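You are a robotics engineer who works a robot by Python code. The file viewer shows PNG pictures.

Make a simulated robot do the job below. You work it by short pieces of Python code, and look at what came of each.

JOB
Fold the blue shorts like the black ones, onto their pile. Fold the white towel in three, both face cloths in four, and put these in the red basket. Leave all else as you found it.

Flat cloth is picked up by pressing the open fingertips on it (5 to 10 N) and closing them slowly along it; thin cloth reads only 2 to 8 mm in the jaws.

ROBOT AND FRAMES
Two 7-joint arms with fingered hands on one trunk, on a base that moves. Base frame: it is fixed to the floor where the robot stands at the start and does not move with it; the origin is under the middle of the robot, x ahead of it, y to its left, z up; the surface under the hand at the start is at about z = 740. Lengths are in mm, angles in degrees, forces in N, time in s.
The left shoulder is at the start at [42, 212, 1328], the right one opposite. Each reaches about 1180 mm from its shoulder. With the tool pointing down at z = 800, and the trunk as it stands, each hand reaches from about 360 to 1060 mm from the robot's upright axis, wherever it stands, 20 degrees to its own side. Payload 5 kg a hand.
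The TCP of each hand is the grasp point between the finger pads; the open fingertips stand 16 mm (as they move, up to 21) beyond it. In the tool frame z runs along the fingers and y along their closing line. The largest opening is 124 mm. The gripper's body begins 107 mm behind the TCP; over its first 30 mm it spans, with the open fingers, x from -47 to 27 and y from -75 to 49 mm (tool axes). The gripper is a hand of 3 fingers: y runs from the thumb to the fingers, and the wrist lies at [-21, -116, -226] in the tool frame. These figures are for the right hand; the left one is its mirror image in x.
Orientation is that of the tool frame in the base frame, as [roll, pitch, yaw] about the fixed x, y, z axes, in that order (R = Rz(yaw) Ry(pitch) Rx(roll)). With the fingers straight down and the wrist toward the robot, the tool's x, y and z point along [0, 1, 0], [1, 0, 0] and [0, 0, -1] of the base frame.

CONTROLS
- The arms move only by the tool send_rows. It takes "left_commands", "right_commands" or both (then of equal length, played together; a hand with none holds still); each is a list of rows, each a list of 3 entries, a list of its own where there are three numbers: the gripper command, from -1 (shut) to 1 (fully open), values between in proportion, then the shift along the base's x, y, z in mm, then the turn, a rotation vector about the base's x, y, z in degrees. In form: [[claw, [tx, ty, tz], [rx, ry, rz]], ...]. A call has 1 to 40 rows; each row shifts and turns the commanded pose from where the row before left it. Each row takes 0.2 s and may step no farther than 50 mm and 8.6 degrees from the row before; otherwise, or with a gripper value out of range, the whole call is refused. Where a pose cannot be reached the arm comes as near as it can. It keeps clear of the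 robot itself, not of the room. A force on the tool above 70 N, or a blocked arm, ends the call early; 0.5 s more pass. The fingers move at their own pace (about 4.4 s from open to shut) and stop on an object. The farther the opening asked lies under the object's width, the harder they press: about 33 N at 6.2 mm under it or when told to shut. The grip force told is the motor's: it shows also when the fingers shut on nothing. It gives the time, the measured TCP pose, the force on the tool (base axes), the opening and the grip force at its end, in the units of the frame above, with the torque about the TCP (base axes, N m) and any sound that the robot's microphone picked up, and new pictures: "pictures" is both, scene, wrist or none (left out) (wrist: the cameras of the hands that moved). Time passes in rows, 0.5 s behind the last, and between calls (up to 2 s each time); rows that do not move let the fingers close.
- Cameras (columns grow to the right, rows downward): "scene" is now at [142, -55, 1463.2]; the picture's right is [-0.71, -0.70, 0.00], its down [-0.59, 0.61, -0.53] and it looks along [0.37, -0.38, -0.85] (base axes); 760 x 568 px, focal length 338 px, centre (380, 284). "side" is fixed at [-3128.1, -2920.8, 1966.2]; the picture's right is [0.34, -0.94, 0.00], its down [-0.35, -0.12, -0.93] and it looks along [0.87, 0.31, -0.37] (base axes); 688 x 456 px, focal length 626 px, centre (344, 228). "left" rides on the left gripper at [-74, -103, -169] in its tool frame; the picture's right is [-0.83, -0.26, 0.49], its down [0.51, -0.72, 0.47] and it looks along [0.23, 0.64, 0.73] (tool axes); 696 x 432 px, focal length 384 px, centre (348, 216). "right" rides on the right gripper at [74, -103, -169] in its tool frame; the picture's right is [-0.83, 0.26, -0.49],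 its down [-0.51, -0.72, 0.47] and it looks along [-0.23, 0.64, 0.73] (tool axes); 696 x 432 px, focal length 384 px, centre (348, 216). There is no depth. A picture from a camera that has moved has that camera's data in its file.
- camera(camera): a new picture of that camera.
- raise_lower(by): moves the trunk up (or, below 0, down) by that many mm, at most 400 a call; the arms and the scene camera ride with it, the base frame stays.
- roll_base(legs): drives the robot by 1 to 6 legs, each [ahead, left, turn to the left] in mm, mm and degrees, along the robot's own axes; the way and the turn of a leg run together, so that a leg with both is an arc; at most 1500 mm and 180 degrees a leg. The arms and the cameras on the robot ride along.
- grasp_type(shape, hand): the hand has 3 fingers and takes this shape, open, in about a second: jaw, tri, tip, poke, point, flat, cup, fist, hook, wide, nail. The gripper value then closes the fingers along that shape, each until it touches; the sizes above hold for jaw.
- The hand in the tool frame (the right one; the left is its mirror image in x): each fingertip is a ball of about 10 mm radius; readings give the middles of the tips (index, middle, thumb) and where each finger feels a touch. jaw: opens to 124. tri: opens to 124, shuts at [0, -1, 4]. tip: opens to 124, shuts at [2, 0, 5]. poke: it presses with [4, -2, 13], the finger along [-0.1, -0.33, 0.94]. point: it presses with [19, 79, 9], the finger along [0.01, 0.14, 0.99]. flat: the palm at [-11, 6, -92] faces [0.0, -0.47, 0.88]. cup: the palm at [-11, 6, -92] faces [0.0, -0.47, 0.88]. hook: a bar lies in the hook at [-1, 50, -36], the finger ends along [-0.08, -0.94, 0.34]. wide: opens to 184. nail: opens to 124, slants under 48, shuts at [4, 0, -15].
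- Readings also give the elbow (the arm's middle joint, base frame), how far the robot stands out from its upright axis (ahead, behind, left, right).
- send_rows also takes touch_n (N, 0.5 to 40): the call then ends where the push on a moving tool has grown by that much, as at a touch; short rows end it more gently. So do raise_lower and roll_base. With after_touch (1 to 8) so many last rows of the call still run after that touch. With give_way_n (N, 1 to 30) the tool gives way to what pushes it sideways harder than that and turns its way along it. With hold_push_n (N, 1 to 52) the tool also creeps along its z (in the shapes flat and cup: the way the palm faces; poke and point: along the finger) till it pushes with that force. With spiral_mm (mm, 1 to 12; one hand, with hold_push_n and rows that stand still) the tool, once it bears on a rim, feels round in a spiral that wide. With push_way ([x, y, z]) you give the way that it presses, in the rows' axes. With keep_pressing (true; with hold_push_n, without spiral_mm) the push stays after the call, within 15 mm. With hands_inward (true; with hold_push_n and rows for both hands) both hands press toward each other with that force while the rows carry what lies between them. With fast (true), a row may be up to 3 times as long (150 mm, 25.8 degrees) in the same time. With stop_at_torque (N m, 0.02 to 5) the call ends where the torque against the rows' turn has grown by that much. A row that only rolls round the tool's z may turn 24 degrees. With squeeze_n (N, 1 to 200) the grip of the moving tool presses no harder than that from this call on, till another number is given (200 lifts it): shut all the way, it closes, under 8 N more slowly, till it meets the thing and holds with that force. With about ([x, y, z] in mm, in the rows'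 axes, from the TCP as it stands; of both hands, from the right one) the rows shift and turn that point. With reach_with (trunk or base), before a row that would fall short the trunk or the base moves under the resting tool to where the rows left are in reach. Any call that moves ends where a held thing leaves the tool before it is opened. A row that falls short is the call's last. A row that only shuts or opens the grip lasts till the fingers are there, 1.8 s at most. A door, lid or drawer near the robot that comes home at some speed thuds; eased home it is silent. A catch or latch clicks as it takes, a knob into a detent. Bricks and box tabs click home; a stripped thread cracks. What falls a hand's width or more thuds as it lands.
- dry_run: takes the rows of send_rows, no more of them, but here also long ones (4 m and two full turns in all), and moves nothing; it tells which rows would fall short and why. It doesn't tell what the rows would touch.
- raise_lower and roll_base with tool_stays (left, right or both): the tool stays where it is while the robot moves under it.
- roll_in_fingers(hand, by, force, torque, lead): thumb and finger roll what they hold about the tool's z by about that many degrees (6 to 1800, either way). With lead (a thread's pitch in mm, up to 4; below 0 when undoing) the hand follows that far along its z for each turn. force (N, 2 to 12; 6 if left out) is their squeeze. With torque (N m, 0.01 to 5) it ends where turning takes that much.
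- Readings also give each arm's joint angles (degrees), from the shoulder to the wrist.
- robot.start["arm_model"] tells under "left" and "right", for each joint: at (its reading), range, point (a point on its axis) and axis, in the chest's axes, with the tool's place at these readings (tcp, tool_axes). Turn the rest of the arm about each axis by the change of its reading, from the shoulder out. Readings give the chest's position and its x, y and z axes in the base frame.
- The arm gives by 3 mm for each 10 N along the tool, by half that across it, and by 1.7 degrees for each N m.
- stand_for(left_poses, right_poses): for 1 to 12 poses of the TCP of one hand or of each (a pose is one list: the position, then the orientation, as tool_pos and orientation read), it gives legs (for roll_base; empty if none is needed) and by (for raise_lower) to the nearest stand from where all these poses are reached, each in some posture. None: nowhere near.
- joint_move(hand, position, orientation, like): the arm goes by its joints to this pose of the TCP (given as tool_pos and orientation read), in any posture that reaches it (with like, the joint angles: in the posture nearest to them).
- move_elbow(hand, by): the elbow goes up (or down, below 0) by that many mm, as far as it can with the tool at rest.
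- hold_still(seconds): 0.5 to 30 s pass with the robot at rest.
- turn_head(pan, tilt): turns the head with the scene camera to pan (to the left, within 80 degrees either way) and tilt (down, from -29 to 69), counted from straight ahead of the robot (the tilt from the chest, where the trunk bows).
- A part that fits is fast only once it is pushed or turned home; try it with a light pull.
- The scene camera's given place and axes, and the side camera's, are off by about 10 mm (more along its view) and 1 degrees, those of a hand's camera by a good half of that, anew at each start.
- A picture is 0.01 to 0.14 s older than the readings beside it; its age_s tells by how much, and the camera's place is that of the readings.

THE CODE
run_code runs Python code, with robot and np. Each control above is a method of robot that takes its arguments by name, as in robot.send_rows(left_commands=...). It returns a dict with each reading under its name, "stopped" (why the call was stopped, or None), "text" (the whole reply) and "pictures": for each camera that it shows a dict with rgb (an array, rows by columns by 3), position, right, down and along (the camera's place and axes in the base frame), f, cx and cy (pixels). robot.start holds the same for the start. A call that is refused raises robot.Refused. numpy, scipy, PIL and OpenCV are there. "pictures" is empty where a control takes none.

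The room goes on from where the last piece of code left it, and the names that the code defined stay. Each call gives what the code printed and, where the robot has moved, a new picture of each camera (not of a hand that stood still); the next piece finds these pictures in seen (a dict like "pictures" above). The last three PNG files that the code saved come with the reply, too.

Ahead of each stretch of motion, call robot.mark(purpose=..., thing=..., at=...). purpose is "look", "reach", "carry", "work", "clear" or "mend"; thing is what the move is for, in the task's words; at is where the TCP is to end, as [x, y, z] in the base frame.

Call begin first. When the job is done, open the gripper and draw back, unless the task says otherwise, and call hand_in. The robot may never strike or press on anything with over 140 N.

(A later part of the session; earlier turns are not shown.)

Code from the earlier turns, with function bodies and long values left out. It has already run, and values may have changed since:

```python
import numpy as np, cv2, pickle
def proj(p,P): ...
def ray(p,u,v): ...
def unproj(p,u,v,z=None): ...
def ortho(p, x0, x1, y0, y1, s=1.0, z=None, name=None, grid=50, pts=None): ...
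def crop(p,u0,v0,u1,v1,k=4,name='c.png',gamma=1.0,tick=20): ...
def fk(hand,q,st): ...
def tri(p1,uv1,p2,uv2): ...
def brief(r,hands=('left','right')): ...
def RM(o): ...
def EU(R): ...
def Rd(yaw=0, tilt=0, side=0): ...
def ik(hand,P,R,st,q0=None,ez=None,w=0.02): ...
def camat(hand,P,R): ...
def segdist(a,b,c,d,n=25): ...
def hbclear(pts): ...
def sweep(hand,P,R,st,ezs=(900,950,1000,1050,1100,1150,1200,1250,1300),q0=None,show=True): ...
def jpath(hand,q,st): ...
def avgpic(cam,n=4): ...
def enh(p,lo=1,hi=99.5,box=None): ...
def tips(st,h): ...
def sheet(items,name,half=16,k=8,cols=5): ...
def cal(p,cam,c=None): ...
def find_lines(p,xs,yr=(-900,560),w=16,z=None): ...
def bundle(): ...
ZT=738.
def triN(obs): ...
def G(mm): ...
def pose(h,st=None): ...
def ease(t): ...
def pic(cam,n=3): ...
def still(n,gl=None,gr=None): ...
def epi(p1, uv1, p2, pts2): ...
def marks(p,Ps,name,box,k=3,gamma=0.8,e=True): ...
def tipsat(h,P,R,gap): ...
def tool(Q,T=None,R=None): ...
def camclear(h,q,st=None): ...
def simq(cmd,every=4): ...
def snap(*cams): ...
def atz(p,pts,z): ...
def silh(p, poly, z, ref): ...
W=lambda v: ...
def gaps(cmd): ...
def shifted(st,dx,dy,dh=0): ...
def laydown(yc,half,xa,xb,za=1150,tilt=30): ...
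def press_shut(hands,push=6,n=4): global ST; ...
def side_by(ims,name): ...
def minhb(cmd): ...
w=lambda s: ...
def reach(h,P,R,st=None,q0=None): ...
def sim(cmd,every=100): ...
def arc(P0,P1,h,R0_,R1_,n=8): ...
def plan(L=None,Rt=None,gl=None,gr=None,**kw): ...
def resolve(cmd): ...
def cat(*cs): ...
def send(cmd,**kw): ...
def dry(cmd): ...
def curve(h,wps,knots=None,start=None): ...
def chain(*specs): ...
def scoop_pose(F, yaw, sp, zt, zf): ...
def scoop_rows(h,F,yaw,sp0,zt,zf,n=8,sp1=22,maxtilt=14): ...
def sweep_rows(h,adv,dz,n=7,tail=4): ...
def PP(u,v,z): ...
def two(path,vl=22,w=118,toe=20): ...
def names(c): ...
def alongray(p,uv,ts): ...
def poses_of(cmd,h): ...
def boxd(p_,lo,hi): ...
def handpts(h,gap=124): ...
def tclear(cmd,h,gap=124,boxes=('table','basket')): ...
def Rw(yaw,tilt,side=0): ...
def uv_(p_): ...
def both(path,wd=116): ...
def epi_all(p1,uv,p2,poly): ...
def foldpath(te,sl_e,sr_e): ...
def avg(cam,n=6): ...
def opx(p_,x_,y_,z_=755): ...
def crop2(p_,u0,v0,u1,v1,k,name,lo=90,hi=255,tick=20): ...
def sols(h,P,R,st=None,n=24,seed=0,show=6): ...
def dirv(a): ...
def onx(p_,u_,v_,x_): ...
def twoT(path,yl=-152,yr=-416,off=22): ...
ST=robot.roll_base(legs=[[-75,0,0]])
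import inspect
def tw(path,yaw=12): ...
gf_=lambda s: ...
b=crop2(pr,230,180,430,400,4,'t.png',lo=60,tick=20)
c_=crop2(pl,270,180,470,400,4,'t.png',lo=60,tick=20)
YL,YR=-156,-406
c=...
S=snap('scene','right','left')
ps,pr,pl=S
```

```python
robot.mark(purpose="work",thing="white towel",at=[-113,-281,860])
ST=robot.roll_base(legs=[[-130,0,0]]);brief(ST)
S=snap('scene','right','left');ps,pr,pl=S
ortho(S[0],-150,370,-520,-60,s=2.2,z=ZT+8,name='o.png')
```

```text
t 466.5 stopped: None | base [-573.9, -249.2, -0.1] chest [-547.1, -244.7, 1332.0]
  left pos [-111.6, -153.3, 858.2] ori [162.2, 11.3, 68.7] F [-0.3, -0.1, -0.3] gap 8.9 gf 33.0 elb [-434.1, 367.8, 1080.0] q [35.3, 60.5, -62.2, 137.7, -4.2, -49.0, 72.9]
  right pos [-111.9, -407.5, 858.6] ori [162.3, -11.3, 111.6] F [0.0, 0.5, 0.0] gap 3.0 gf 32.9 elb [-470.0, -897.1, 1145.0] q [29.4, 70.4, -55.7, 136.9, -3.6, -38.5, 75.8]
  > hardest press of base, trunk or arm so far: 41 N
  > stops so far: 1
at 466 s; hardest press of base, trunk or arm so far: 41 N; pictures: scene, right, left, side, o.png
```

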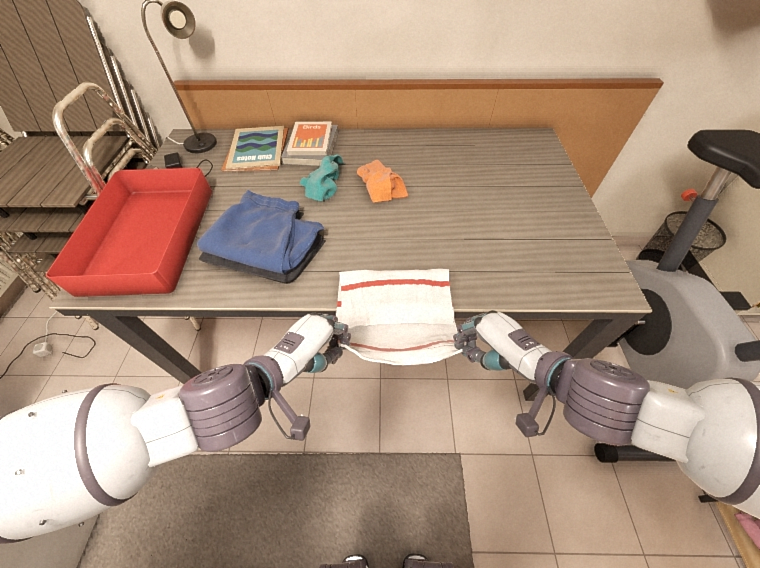

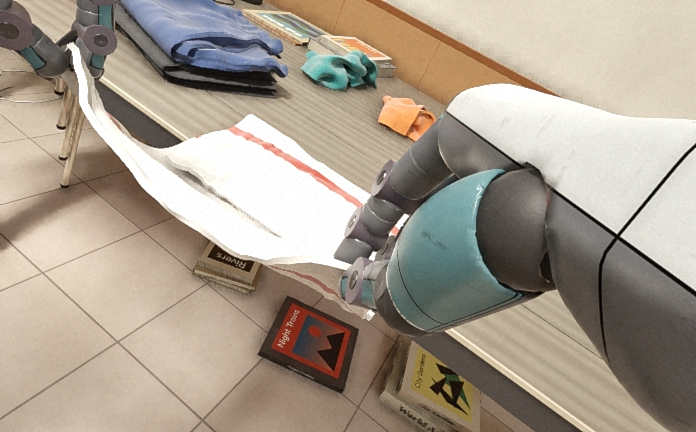

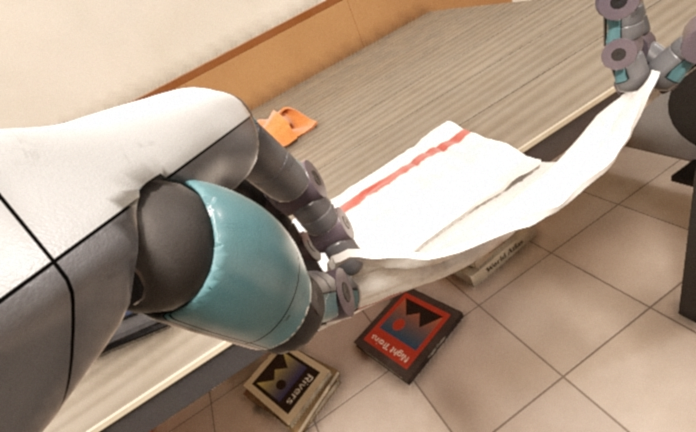

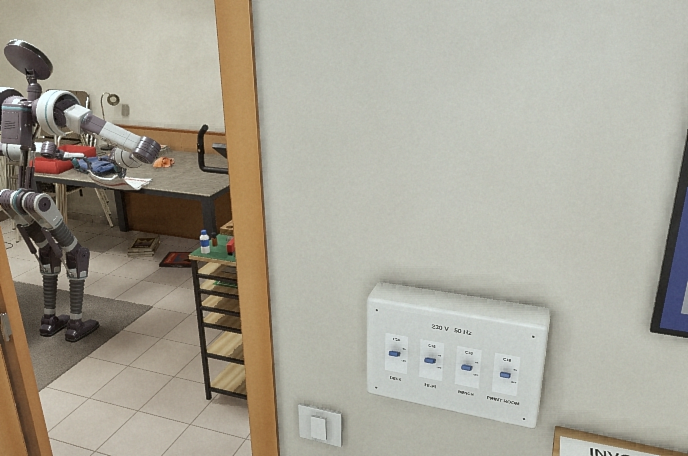

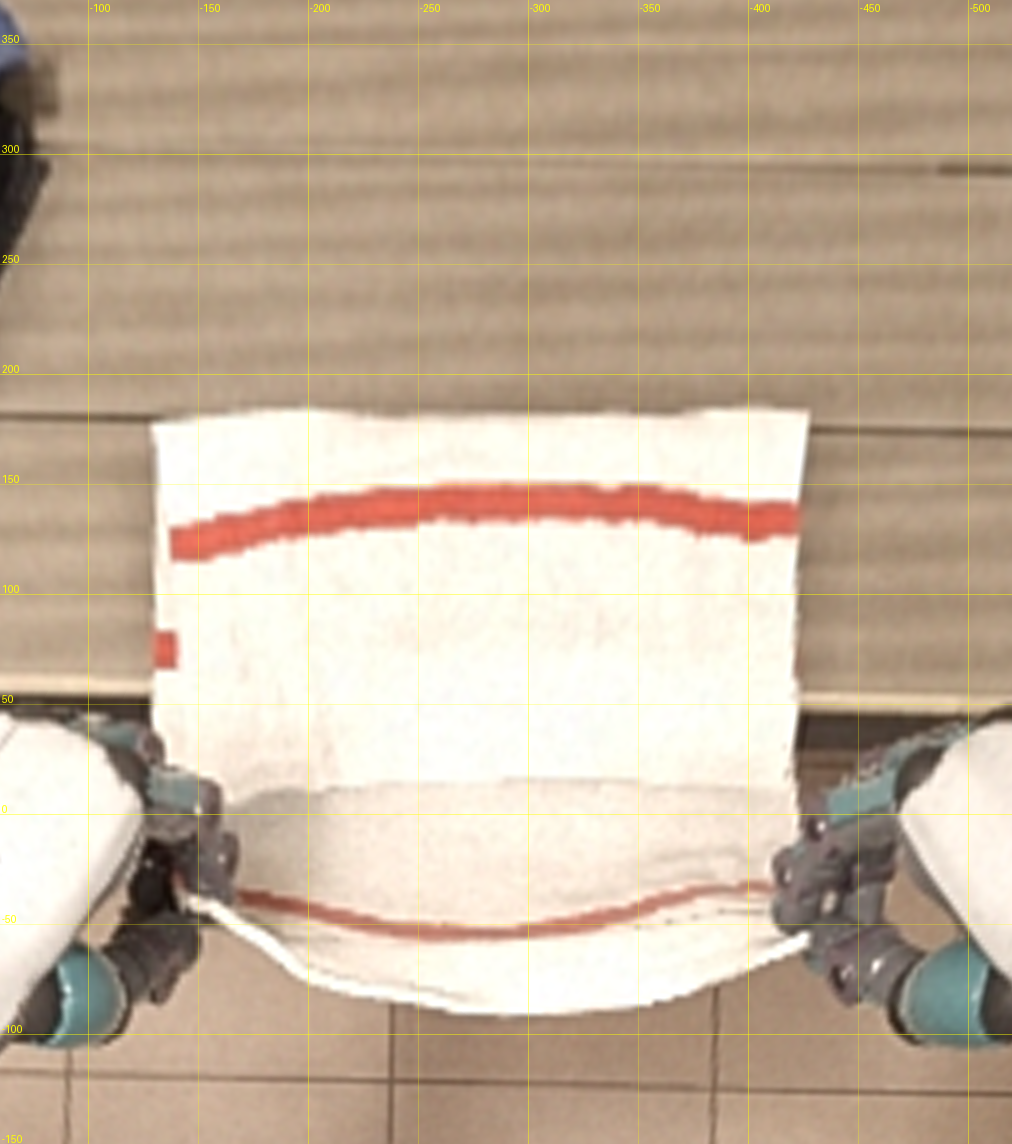

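```python
POFF={'left':np.array([2,11,4.]),'right':np.array([-3,8,3.])}
def pw(path,yl,yr):
    # path of pinch points (x,z,yaw,tilt,side)
    L=[];Rt=[]
    for x_,z_,yw,tl,sd_ in path:
        Ra=Rw(-yw,tl,-sd_);Rb=Rw(yw,tl,sd_)
        L.append((np.array([x_,yl,z_])-Ra@POFF['left'],Ra));Rt.append((np.array([x_,yr,z_])-Rb@POFF['right'],Rb))
    return dict(L=L,Rt=Rt)
for h in ('left','right'):
    P,R=pose(h);print(P+R@POFF[h])
for tl,sd in ((-30,28),(-30,36),(-36,36)):
    c=plan(**pw([(-52,897,17,8,15),(15,912,16,-4,20),(75,880,15,-15,(20+sd)/2),(122,820,14,tl+4,sd),(146,792,14,tl,sd),(160,784,14,tl,sd)],-151.5,-406.5),v=26,tail=2)
    print(tl,sd,sim(c,7),gaps(c)[[0,5,10,-1]])
    for h in ('left','right'):
        P,R=poses_of(c,h)[-1]; print(P.round(),[t.round() for t in tipsat(h,P,R,36)])
```

```text
[-100.02206581 -155.80279901  857.37088182]
[-102.91359696 -407.01634633  857.59469434]
   left 6 [ -23. -149.  914.] [ 57.  57. -62. 129.  40. -56.  59.] elb [-335.  353. 1117.]
   right 6 [ -21. -407.  913.] [ 55.  65. -59. 128.  46. -49.  53.] elb [-377. -879. 1156.]
   left 13 [ 109. -149.  836.] [ 67.  41. -63.  91.  73. -65.  41.] elb [-229.  256. 1087.]
   right 13 [ 111. -407.  834.] [ 66.  46. -62.  90.  77. -64.  34.] elb [-251. -778. 1102.]
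   left 20 [ 153. -150.  793.] [ 69.  34. -64.  76.  77. -67.  33.] elb [-195.  205. 1077.]
   right 20 [ 155. -406.  792.] [ 68.  38. -63.  74.  81. -67.  27.] elb [-210. -726. 1087.]
  rows 21 {'err': 0, 'hb': 266, 'arms': 190, 'cam': 53, 'low': 213}
-30 28 True [254. 258. 258. 257.]
[ 153. -150.  793.] [array([ 174., -165.,  780.]), array([ 174., -143.,  769.]), array([ 128., -145.,  805.])]
[ 155. -406.  792.] [array([ 176., -391.,  778.]), array([ 176., -413.,  767.]), array([ 130., -411.,  803.])]
   left 6 [  -9. -149.  916.] [ 59.  56. -62. 126.  45. -57.  57.] elb [-323.  348. 1118.]
   right 6 [  -7. -407.  915.] [ 57.  64. -59. 125.  51. -50.  51.] elb [-364. -873. 1153.]
   left 13 [ 119. -149.  824.] [ 65.  40. -61.  86.  80. -62.  38.] elb [-235.  252. 1074.]
   right 13 [ 121. -407.  822.] [ 64.  45. -60.  84.  85. -62.  31.] elb [-254. -771. 1089.]
   left 19 [ 153. -149.  793.] [ 66.  35. -61.  75.  83. -64.  32.] elb [-208.  213. 1067.]
   right 19 [ 155. -407.  792.] [ 66.  39. -61.  73.  87. -65.  26.] elb [-222. -732. 1079.]
  rows 20 {'err': 0, 'hb': 267, 'arms': 190, 'cam': 53, 'low': 199}
-30 36 True [254. 258. 258. 258.]
[ 153. -149.  793.] [array([ 175., -164.,  781.]), array([ 172., -144.,  768.]), array([ 128., -145.,  805.])]
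[ 155. -407.  792.] [array([ 177., -392.,  779.]), array([ 175., -412.,  766.]), array([ 130., -411.,  804.])]
   left 6 [  -9. -149.  916.] [ 59.  56. -62. 126.  45. -57.  57.] elb [-323.  348. 1118.]
   right 6 [  -7. -407.  915.] [ 57.  64. -59. 125.  51. -50.  51.] elb [-364. -873. 1153.]
   left 13 [ 107. -149.  840.] [ 66.  41. -61.  88.  80. -65.  40.] elb [-231.  256. 1083.]
   right 13 [ 109. -407.  839.] [ 65.  45. -60.  87.  85. -65.  34.] elb [-251. -775. 1098.]
   left 20 [ 154. -149.  794.] [ 69.  32. -62.  70.  84. -70.  33.] elb [-192.  196. 1072.]
   right 20 [ 156. -407.  792.] [ 68.  36. -62.  68.  88. -70.  27.] elb [-205. -715. 1083.]
  rows 21 {'err': 0, 'hb': 266, 'arms': 190, 'cam': 53, 'low': 202}
-36 36 True [254. 258. 258. 258.]
[ 154. -149.  794.] [array([ 175., -164.,  779.]), array([ 171., -143.,  767.]), array([ 130., -145.,  809.])]
[ 156. -407.  792.] [array([ 177., -392.,  777.]), array([ 173., -413.,  765.]), array([ 132., -411.,  807.])]
at 466 s; hardest press of base, trunk or arm so far: 41 N; pictures: none, as the robot has not moved
```

```python
c=plan(**pw([(-52,897,17,8,15),(15,912,16,-4,18),(75,880,15,-15,22),(120,824,14,-27,25),(143,797,14,-31,25),(157,788,14,-31,25)],-151.5,-406.5),v=24,tail=2)
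robot.mark(purpose="work",thing="white towel",at=[152,-279,796])
if sim(c): send(c)
S=snap('scene','right','left');ps,pr,pl=S
ortho(S[0],-100,300,-520,-60,s=2.4,z=ZT+18,name='o.png')
```

```text
left 21 [ 150. -150.  797.] [ 70.  33. -64.  76.  75. -70.  34.] elb [-189.  201. 1080.]
   right 21 [ 152. -406.  796.] [ 69.  38. -63.  75.  78. -70.  28.] elb [-206. -723. 1091.]
  rows 22 {'err': 0, 'hb': 267, 'arms': 190, 'cam': 53, 'low': 220}
t 470.9 stopped: None | base [-574.1, -249.2, -0.1] chest [-548.1, -244.7, 1332.5]
  left pos [149.8, -150.4, 798.1] ori [-146.6, 21.4, 89.3] F [-0.6, 0.1, -0.4] gap 8.5 gf 33.3 elb [-189.0, 202.0, 1083.0] q [70.0, 33.2, -64.8, 76.1, 75.3, -69.5, 33.7]
  right pos [151.6, -405.7, 795.5] ori [-146.6, -21.3, 90.9] F [-0.8, 0.7, 0.0] gap 3.0 gf 32.8 elb [-205.1, -723.0, 1093.9] q [69.8, 37.7, -64.3, 75.0, 78.8, -69.1, 28.0]
  > left joints allow a turn about the tool's z of: [90.0, -120.0]
  > right joints allow a turn about the tool's z of: [120.0, -80.0]
  > hardest press of base, trunk or arm so far: 41 N
  > stops so far: 1
at 471 s; hardest press of base, trunk or arm so far: 41 N; pictures: scene, right, left, side, o.png
```

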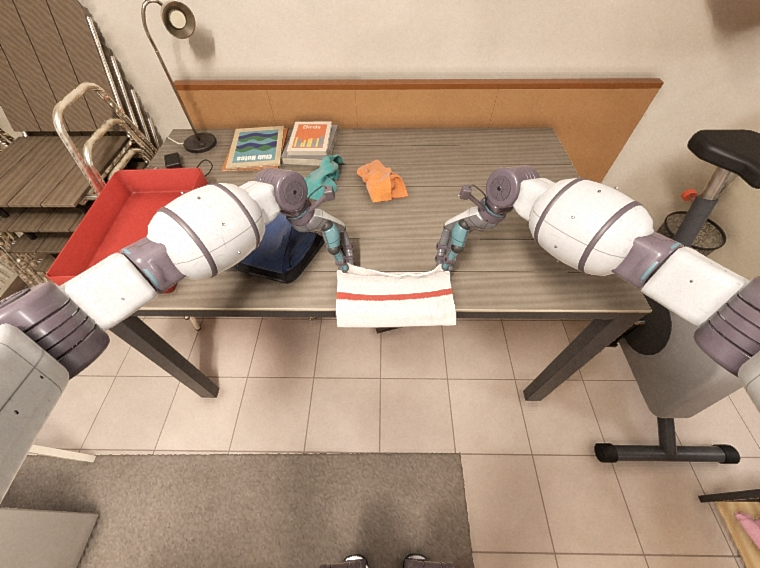

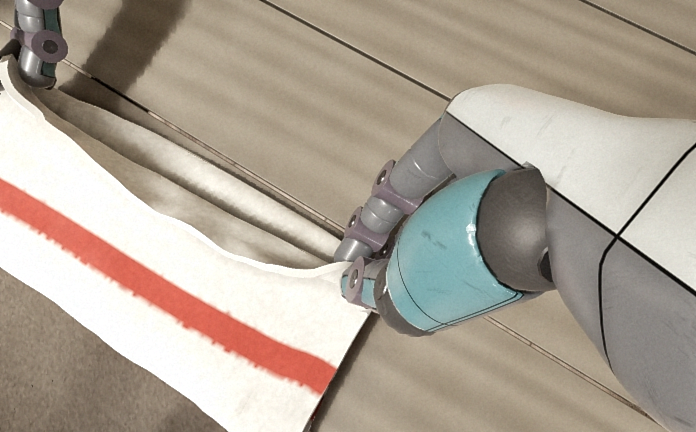

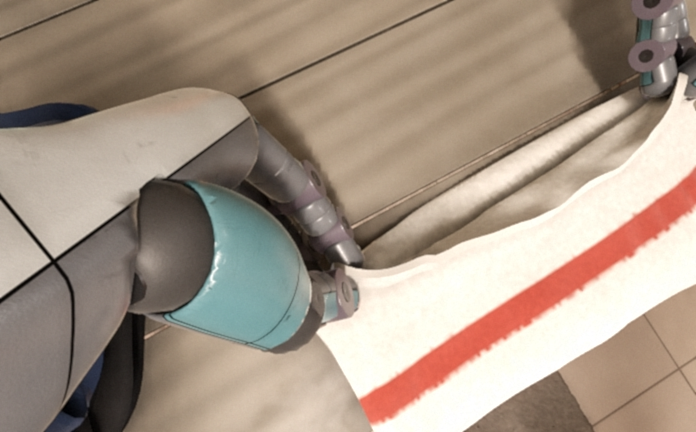

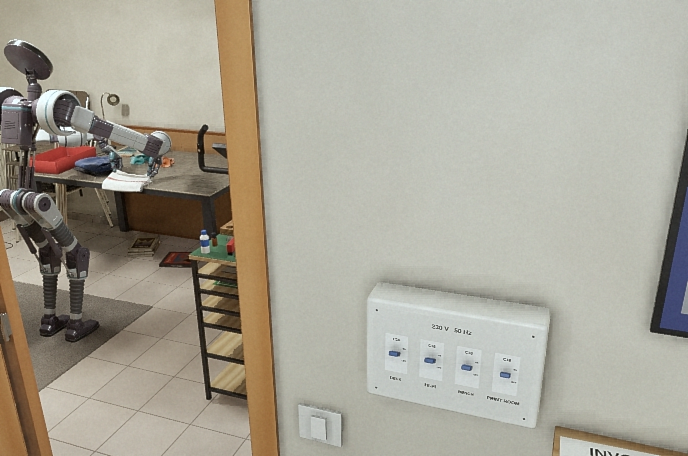

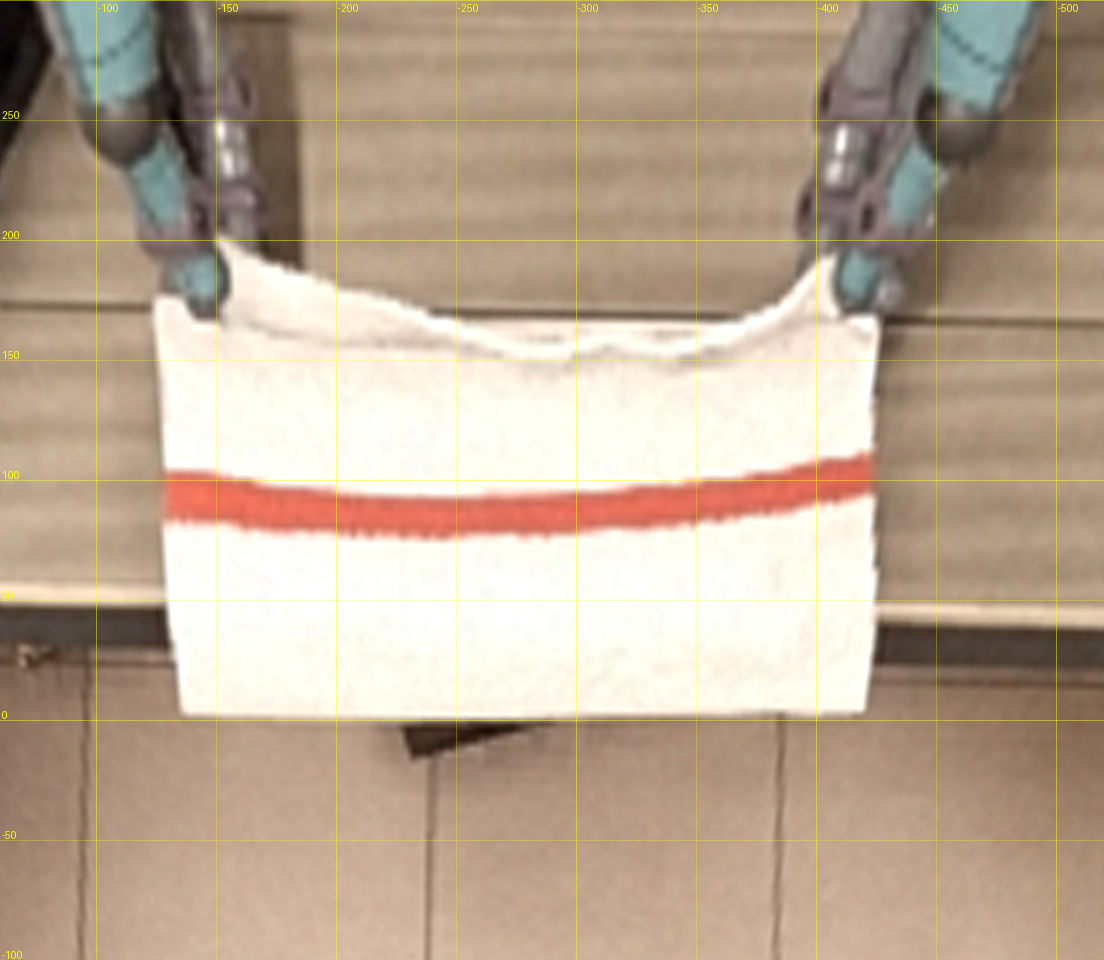

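```python
b=crop2(pr,0,40,400,432,3,'h.png',lo=60,tick=20); c_=crop2(pl,300,50,696,432,3,'t.png',lo=60,tick=20)
a=crop2(ps,325,250,465,335,9,'s.png',lo=60,tick=10)
```

```text
at 471 s; hardest press of base, trunk or arm so far: 41 N; pictures: h.png, t.png, s.png
```

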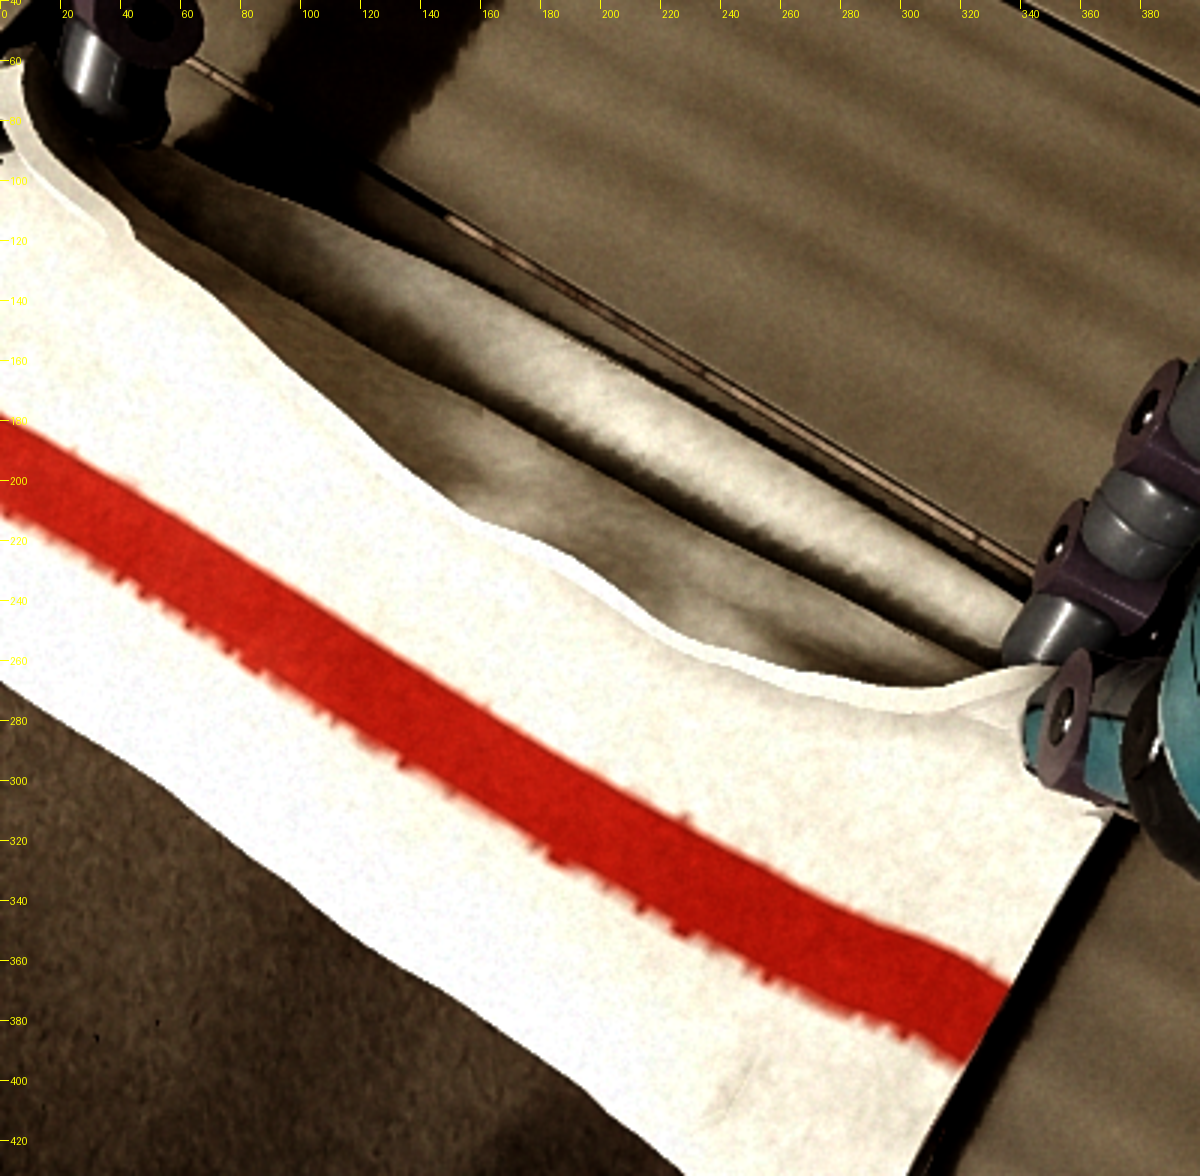

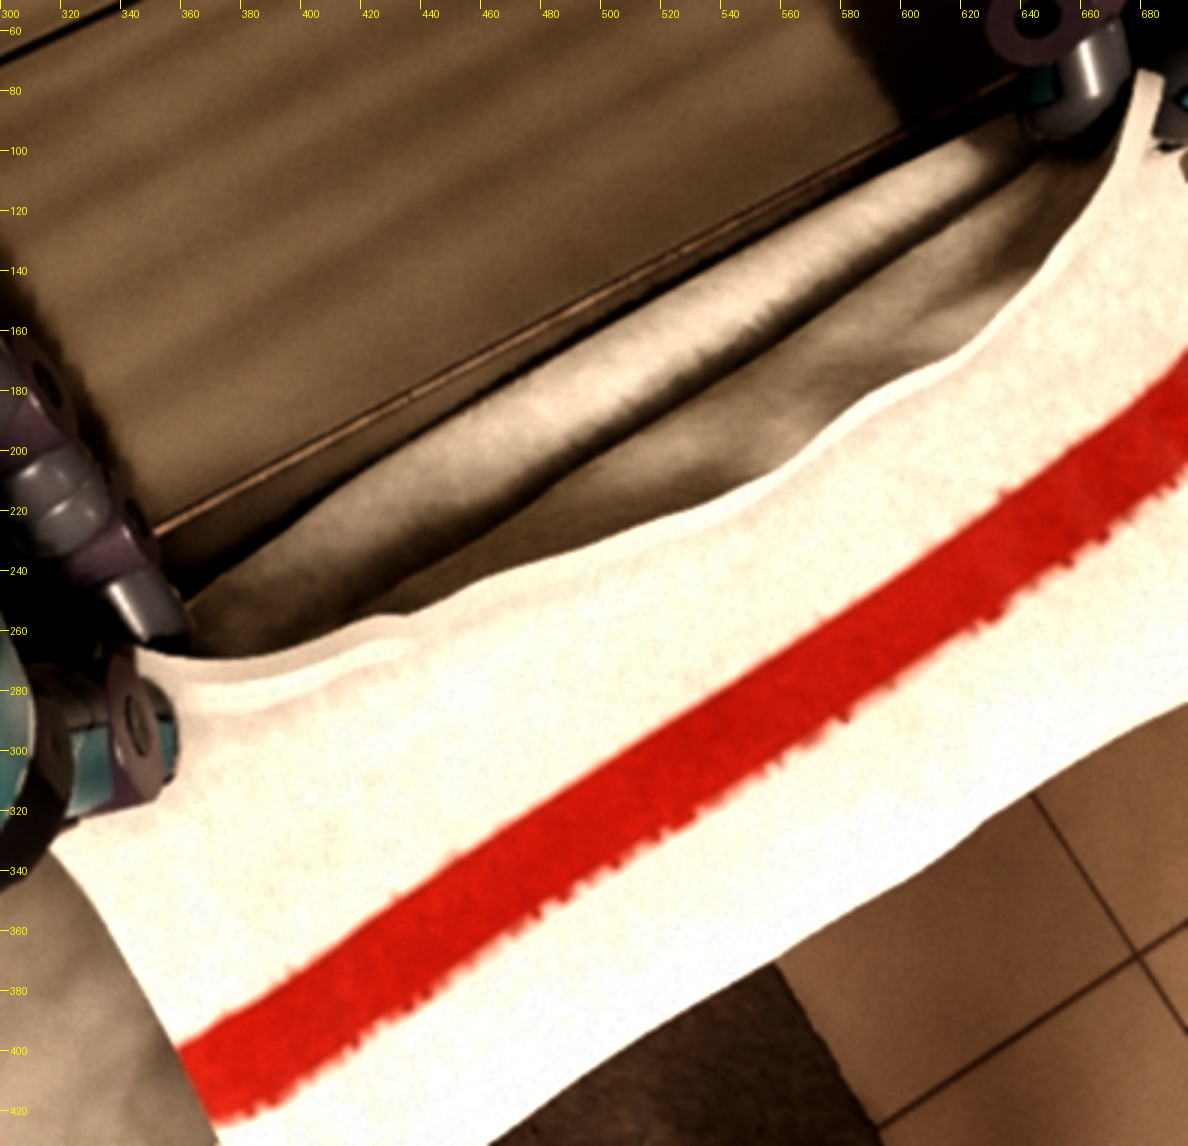

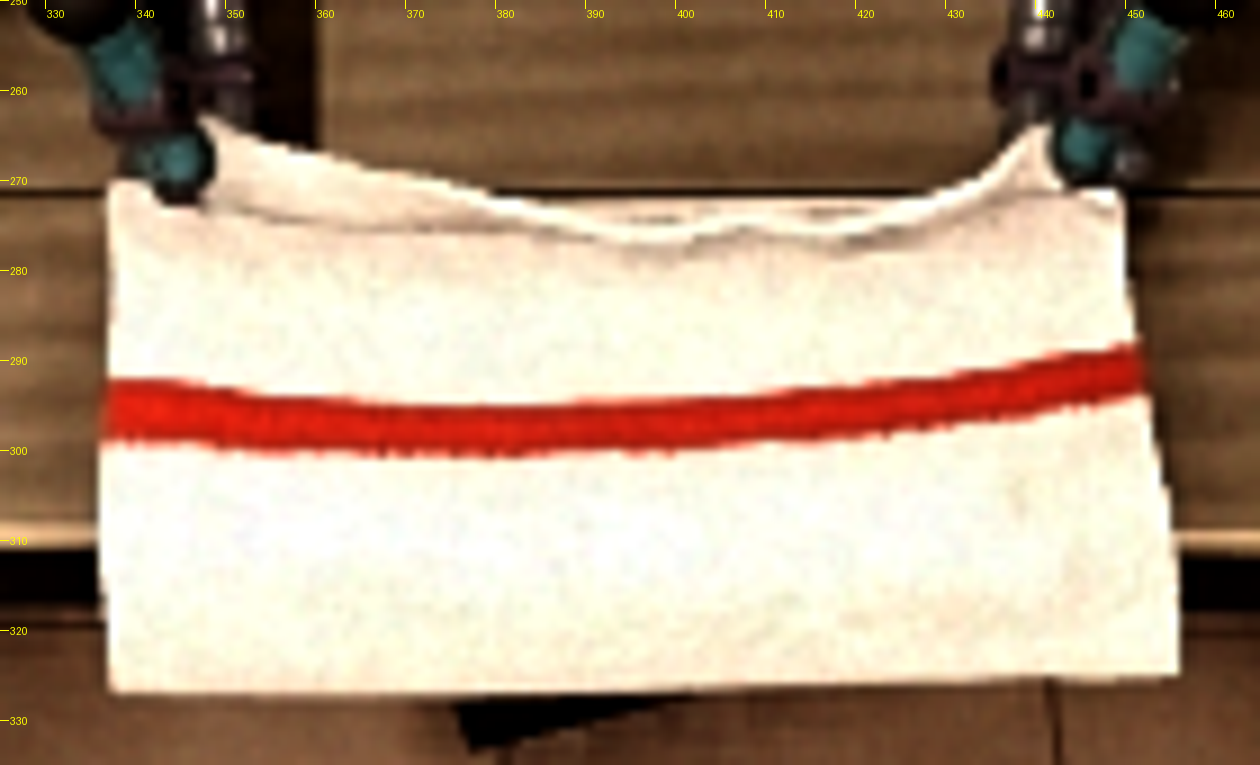

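```python
edgeR=[(4,62),(4,80),(18,99),(36,112),(44,121),(70,140),(100,167),(130,195),(155,212),(190,229),(215,249),(235,260),(270,270),(305,274),(335,266),(348,264)]
edgeL=[(345,268),(360,274),(380,275),(405,268),(430,259),(460,245),(495,233),(535,220),(560,208),(590,184),(620,170),(645,146),(668,117),(678,95),(683,75)]
pts=[]
for uv in [(348,263.5),(360,268),(372,271),(385,274.5),(397,276.5),(407,275.3),(418,276.2),(428,273),(435,269),(440,264)]:
    o=epi_all(ps,uv,pr,np.array(edgeR,float));o2=epi_all(ps,uv,pl,np.array(edgeL,float))
    print(uv,[b[2].round().tolist() for b in o],[b[2].round().tolist() for b in o2])
print('stripe R',triN([(ps,(451.5,291)),(pr,(329,382))]),'L',triN([(ps,(336.5,295.5)),(pl,(365,412))]))
strR=np.array([(0,195),(60,230),(130,274),(200,319),(260,352),(329,382)],float)
for uv in [(380,297.5),(400,297),(425,295)]: print(uv,[b[2].round().tolist() for b in epi_all(ps,uv,pr,strR)])
for z in (745,750): print('fold1 far silhouette',[unproj(pr,*uv,z).round().tolist() for uv in [(100,108),(200,160),(330,238)]])
for z in (760,770): print('bend silhouette',[unproj(pr,*uv,z).round().tolist() for uv in [(100,140),(200,197),(320,259)]])
```

```text
(348, 263.5) [[155.0, -159.0, 808.0]] [[161.0, -158.0, 802.0]]
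(360, 268) [[143.0, -190.0, 806.0]] [[145.0, -189.0, 802.0]]
(372, 271) [[138.0, -220.0, 799.0]] [[141.0, -220.0, 795.0]]
(385, 274.5) [[131.0, -252.0, 792.0]] [[134.0, -252.0, 788.0]]
(397, 276.5) [[128.0, -283.0, 787.0]] [[129.0, -283.0, 786.0]]
(407, 275.3) [[130.0, -308.0, 789.0]] [[130.0, -308.0, 788.0]]
(418, 276.2) [[129.0, -336.0, 786.0]] [[129.0, -336.0, 786.0]]
(428, 273) [[137.0, -362.0, 788.0]] [[135.0, -362.0, 791.0]]
(435, 269) [[149.0, -381.0, 790.0]] [[143.0, -380.0, 797.0]]
(440, 264) [[160.0, -394.0, 796.0]] [[155.0, -393.0, 802.0]]
stripe R (array([  95.5, -418.4,  766.7]), [[-0.6, -0.1], [1.8, 1.9]]) L (array([  84.3, -130.5,  769.4]), [[0.1, -0.0], [-0.4, 0.3]])
(380, 297.5) [[83.0, -239.0, 760.0]]
(400, 297) [[83.0, -289.0, 760.0]]
(425, 295) [[86.0, -352.0, 764.0]]
fold1 far silhouette [[166.0, -168.0, 745.0], [171.0, -259.0, 745.0], [170.0, -370.0, 745.0]]
fold1 far silhouette [[166.0, -173.0, 750.0], [171.0, -262.0, 750.0], [170.0, -371.0, 750.0]]
bend silhouette [[146.0, -197.0, 760.0], [149.0, -283.0, 760.0], [154.0, -374.0, 760.0]]
bend silhouette [[147.0, -206.0, 770.0], [149.0, -288.0, 770.0], [154.0, -375.0, 770.0]]
at 471 s; hardest press of base, trunk or arm so far: 41 N; pictures: none, as the robot has not moved
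```

```python
c=plan(**pw([(161,787,14,-45,25)],-144.5,-413.5),v=4,w=4,tail=2)
robot.mark(purpose="work",thing="white towel",at=[156,-279,796])
if sim(c): send(c)
S=snap('scene','right','left');ps,pr,pl=S
ortho(S[0],-100,300,-520,-60,s=2.4,z=ZT+18,name='o.png')
```

```text
left 6 [ 156. -144.  798.] [ 74.  26. -66.  61.  81. -82.  31.] elb [-151.  150. 1095.]
   right 6 [ 158. -413.  795.] [ 74.  31. -66.  60.  84. -82.  26.] elb [-163. -672. 1104.]
  rows 7 {'err': 0, 'hb': 299, 'arms': 193, 'cam': 83, 'low': 219}
t 472.7 stopped: None | base [-574.1, -249.2, -0.1] chest [-548.3, -244.7, 1332.4]
  left pos [155.6, -144.7, 798.1] ori [-132.0, 17.4, 94.5] F [-0.5, -2.6, -0.5] gap 8.9 gf 33.5 elb [-150.1, 151.1, 1096.8] q [74.7, 26.5, -67.0, 61.5, 81.8, -81.6, 30.9]
  right pos [157.2, -412.5, 796.5] ori [-132.1, -17.4, 85.6] F [-0.7, 4.0, 0.0] gap 2.6 gf 33.1 elb [-163.0, -672.1, 1102.9] q [74.4, 30.7, -66.0, 60.6, 83.3, -82.2, 25.8]
  > left joints allow a turn about the tool's z of: [70.0, -90.0]
  > right joints allow a turn about the tool's z of: [90.0, -60.0]
  > hardest press of base, trunk or arm so far: 41 N
  > stops so far: 1
at 473 s; hardest press of base, trunk or arm so far: 41 N; pictures: scene, right, left, side, o.png
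```

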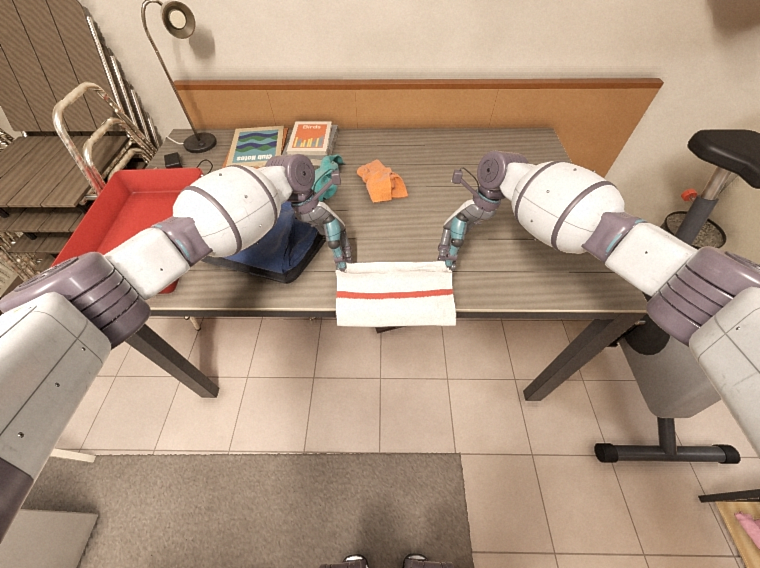

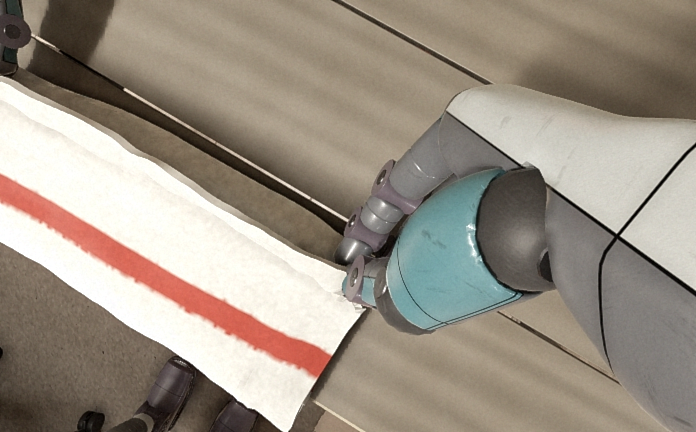

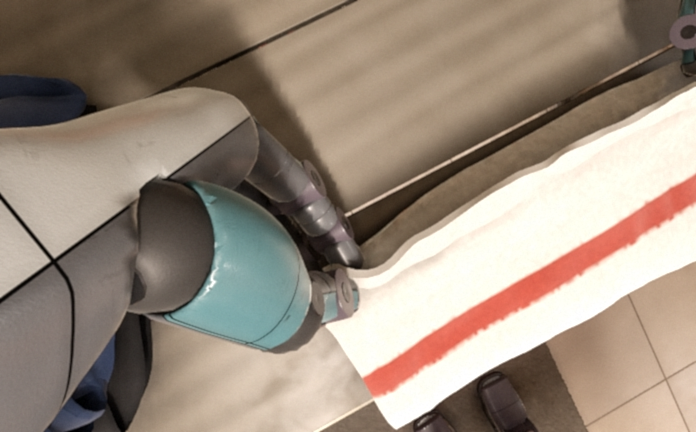

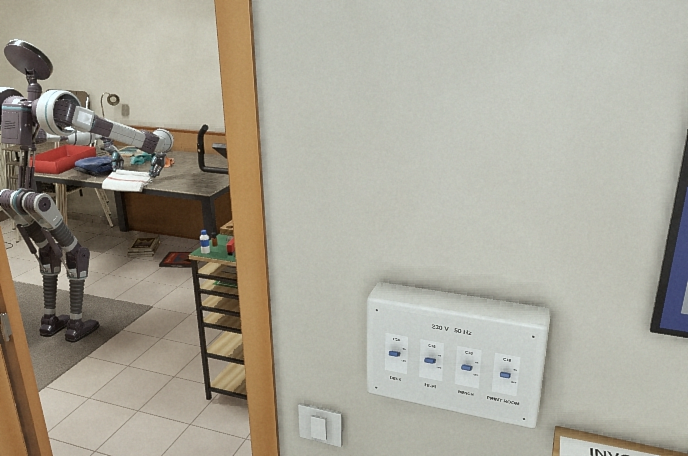

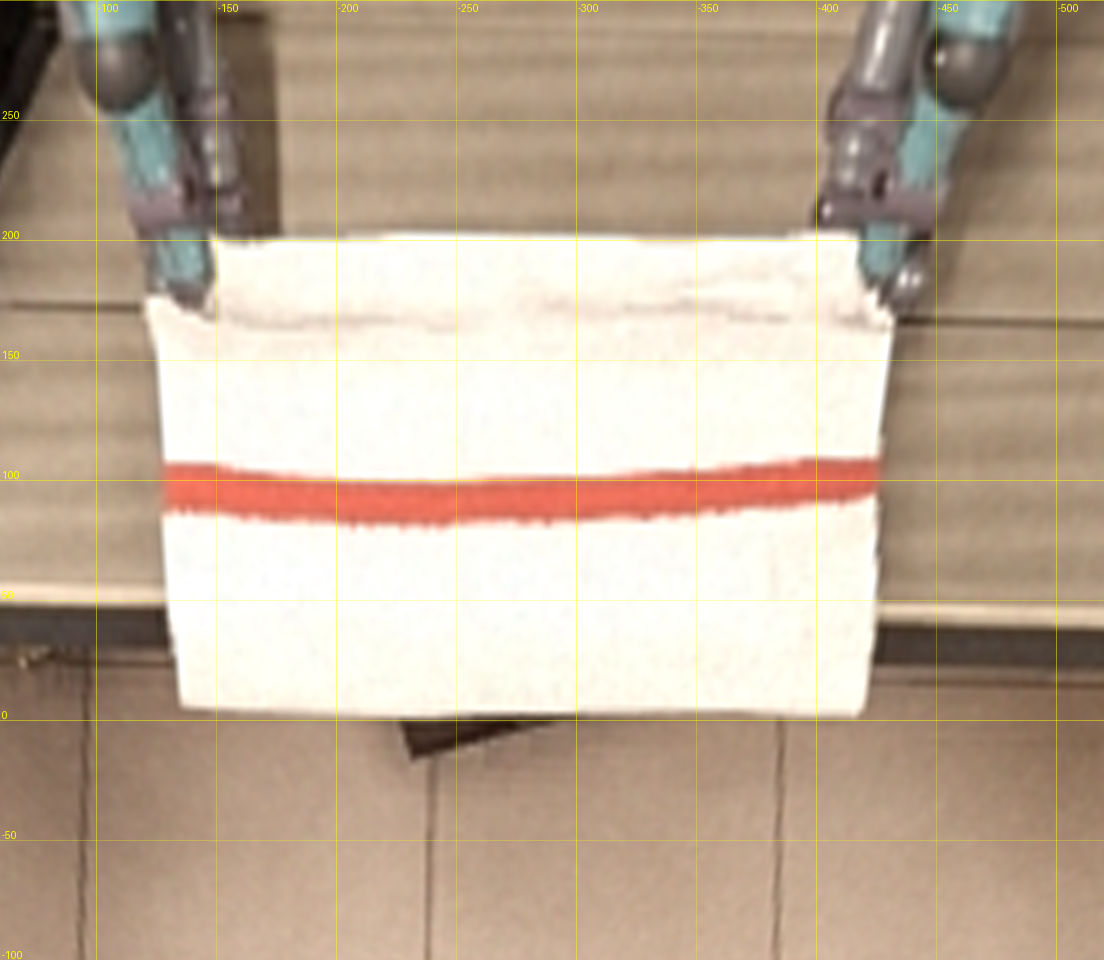

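```python
PL,RL=pose('left');PR,RR=pose('right')
c0_=plan(L=[(PL+[1,-2,-2],RL)],Rt=[(PR+[1,2,-1],RR)],v=3)
c1_={k:[[G(22),[0,0,0],[0,0,0]]]*1 for k in ('left_commands','right_commands')}
c=chain(c0_,c1_,dict(L=[(PL+[16,6,0],RL),(PL+[32,22,20],Rw(-18,-38,-25)),(PL+[20,40,70],Rw(-25,-20,-20))],Rt=[(PR+[16,-6,1],RR),(PR+[32,-22,20],Rw(18,-38,25)),(PR+[20,-40,70],Rw(25,-20,20))],gl=G(24),gr=G(24),v=20))
robot.mark(purpose="clear",thing="white towel",at=[176,-279,868])
print(sim(c));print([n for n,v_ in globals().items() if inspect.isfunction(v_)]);print(robot.start['robot x, y, heading'])
for h in ('left','right'): print(np.array([p_[0] for p_ in poses_of(c,h)]).round().tolist())
```

```text
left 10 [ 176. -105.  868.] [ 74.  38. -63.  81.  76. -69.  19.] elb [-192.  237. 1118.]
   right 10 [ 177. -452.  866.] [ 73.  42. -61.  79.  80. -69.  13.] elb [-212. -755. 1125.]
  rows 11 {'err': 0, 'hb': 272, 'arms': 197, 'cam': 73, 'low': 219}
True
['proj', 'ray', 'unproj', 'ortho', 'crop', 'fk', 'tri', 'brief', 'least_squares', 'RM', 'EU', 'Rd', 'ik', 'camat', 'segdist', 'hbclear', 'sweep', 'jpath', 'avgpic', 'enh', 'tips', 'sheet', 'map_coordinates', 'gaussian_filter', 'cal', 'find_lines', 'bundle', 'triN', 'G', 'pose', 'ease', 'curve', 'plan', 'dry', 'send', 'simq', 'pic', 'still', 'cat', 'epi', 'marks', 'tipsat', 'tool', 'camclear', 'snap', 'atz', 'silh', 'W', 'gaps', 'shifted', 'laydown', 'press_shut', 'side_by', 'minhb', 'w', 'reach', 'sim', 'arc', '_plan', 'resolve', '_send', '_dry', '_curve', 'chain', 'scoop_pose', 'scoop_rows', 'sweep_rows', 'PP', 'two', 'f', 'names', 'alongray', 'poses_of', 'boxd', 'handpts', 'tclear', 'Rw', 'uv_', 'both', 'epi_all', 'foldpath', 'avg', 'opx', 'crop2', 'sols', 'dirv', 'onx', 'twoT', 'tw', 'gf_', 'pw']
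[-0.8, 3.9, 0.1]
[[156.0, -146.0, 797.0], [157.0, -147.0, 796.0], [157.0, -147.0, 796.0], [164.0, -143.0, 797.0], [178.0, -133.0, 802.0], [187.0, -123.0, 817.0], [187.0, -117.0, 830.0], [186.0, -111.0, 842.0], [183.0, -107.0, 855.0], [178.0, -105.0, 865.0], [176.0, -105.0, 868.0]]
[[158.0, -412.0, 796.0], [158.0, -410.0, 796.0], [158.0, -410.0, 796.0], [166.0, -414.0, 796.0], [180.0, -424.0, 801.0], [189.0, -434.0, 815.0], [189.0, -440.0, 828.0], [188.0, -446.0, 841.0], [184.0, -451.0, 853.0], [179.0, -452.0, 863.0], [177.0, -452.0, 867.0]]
at 473 s; hardest press of base, trunk or arm so far: 41 N; pictures: none, as the robot has not moved
```

```python
send(c)
S=snap('scene','right','left');ps,pr,pl=S
ortho(S[0],-100,300,-520,-60,s=2.4,z=ZT+18,name='o.png')
```

```text
t 476.4 stopped: None | base [-574.0, -249.2, -0.1] chest [-547.9, -244.8, 1332.5]
  left pos [176.2, -103.2, 868.0] ori [-158.8, 18.5, 72.1] F [0.0, 0.5, -0.3] gap 24.8 gf 0.0 elb [-191.8, 238.0, 1119.0] q [73.9, 38.2, -63.5, 81.0, 76.3, -68.8, 19.0]
  right pos [177.9, -453.8, 865.2] ori [-158.9, -18.8, 107.4] F [-0.5, 0.9, 0.0] gap 23.3 gf 0.0 elb [-213.1, -756.9, 1126.9] q [72.9, 42.6, -61.8, 79.4, 79.8, -68.4, 13.0]
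  > left joints allow a turn about the tool's z of: [90.0, -150.0]
  > right joints allow a turn about the tool's z of: [150.0, -90.0]
  > hardest press of base, trunk or arm so far: 41 N
  > stops so far: 1
at 476 s; hardest press of base, trunk or arm so far: 41 N; pictures: scene, right, left, side, o.png
```

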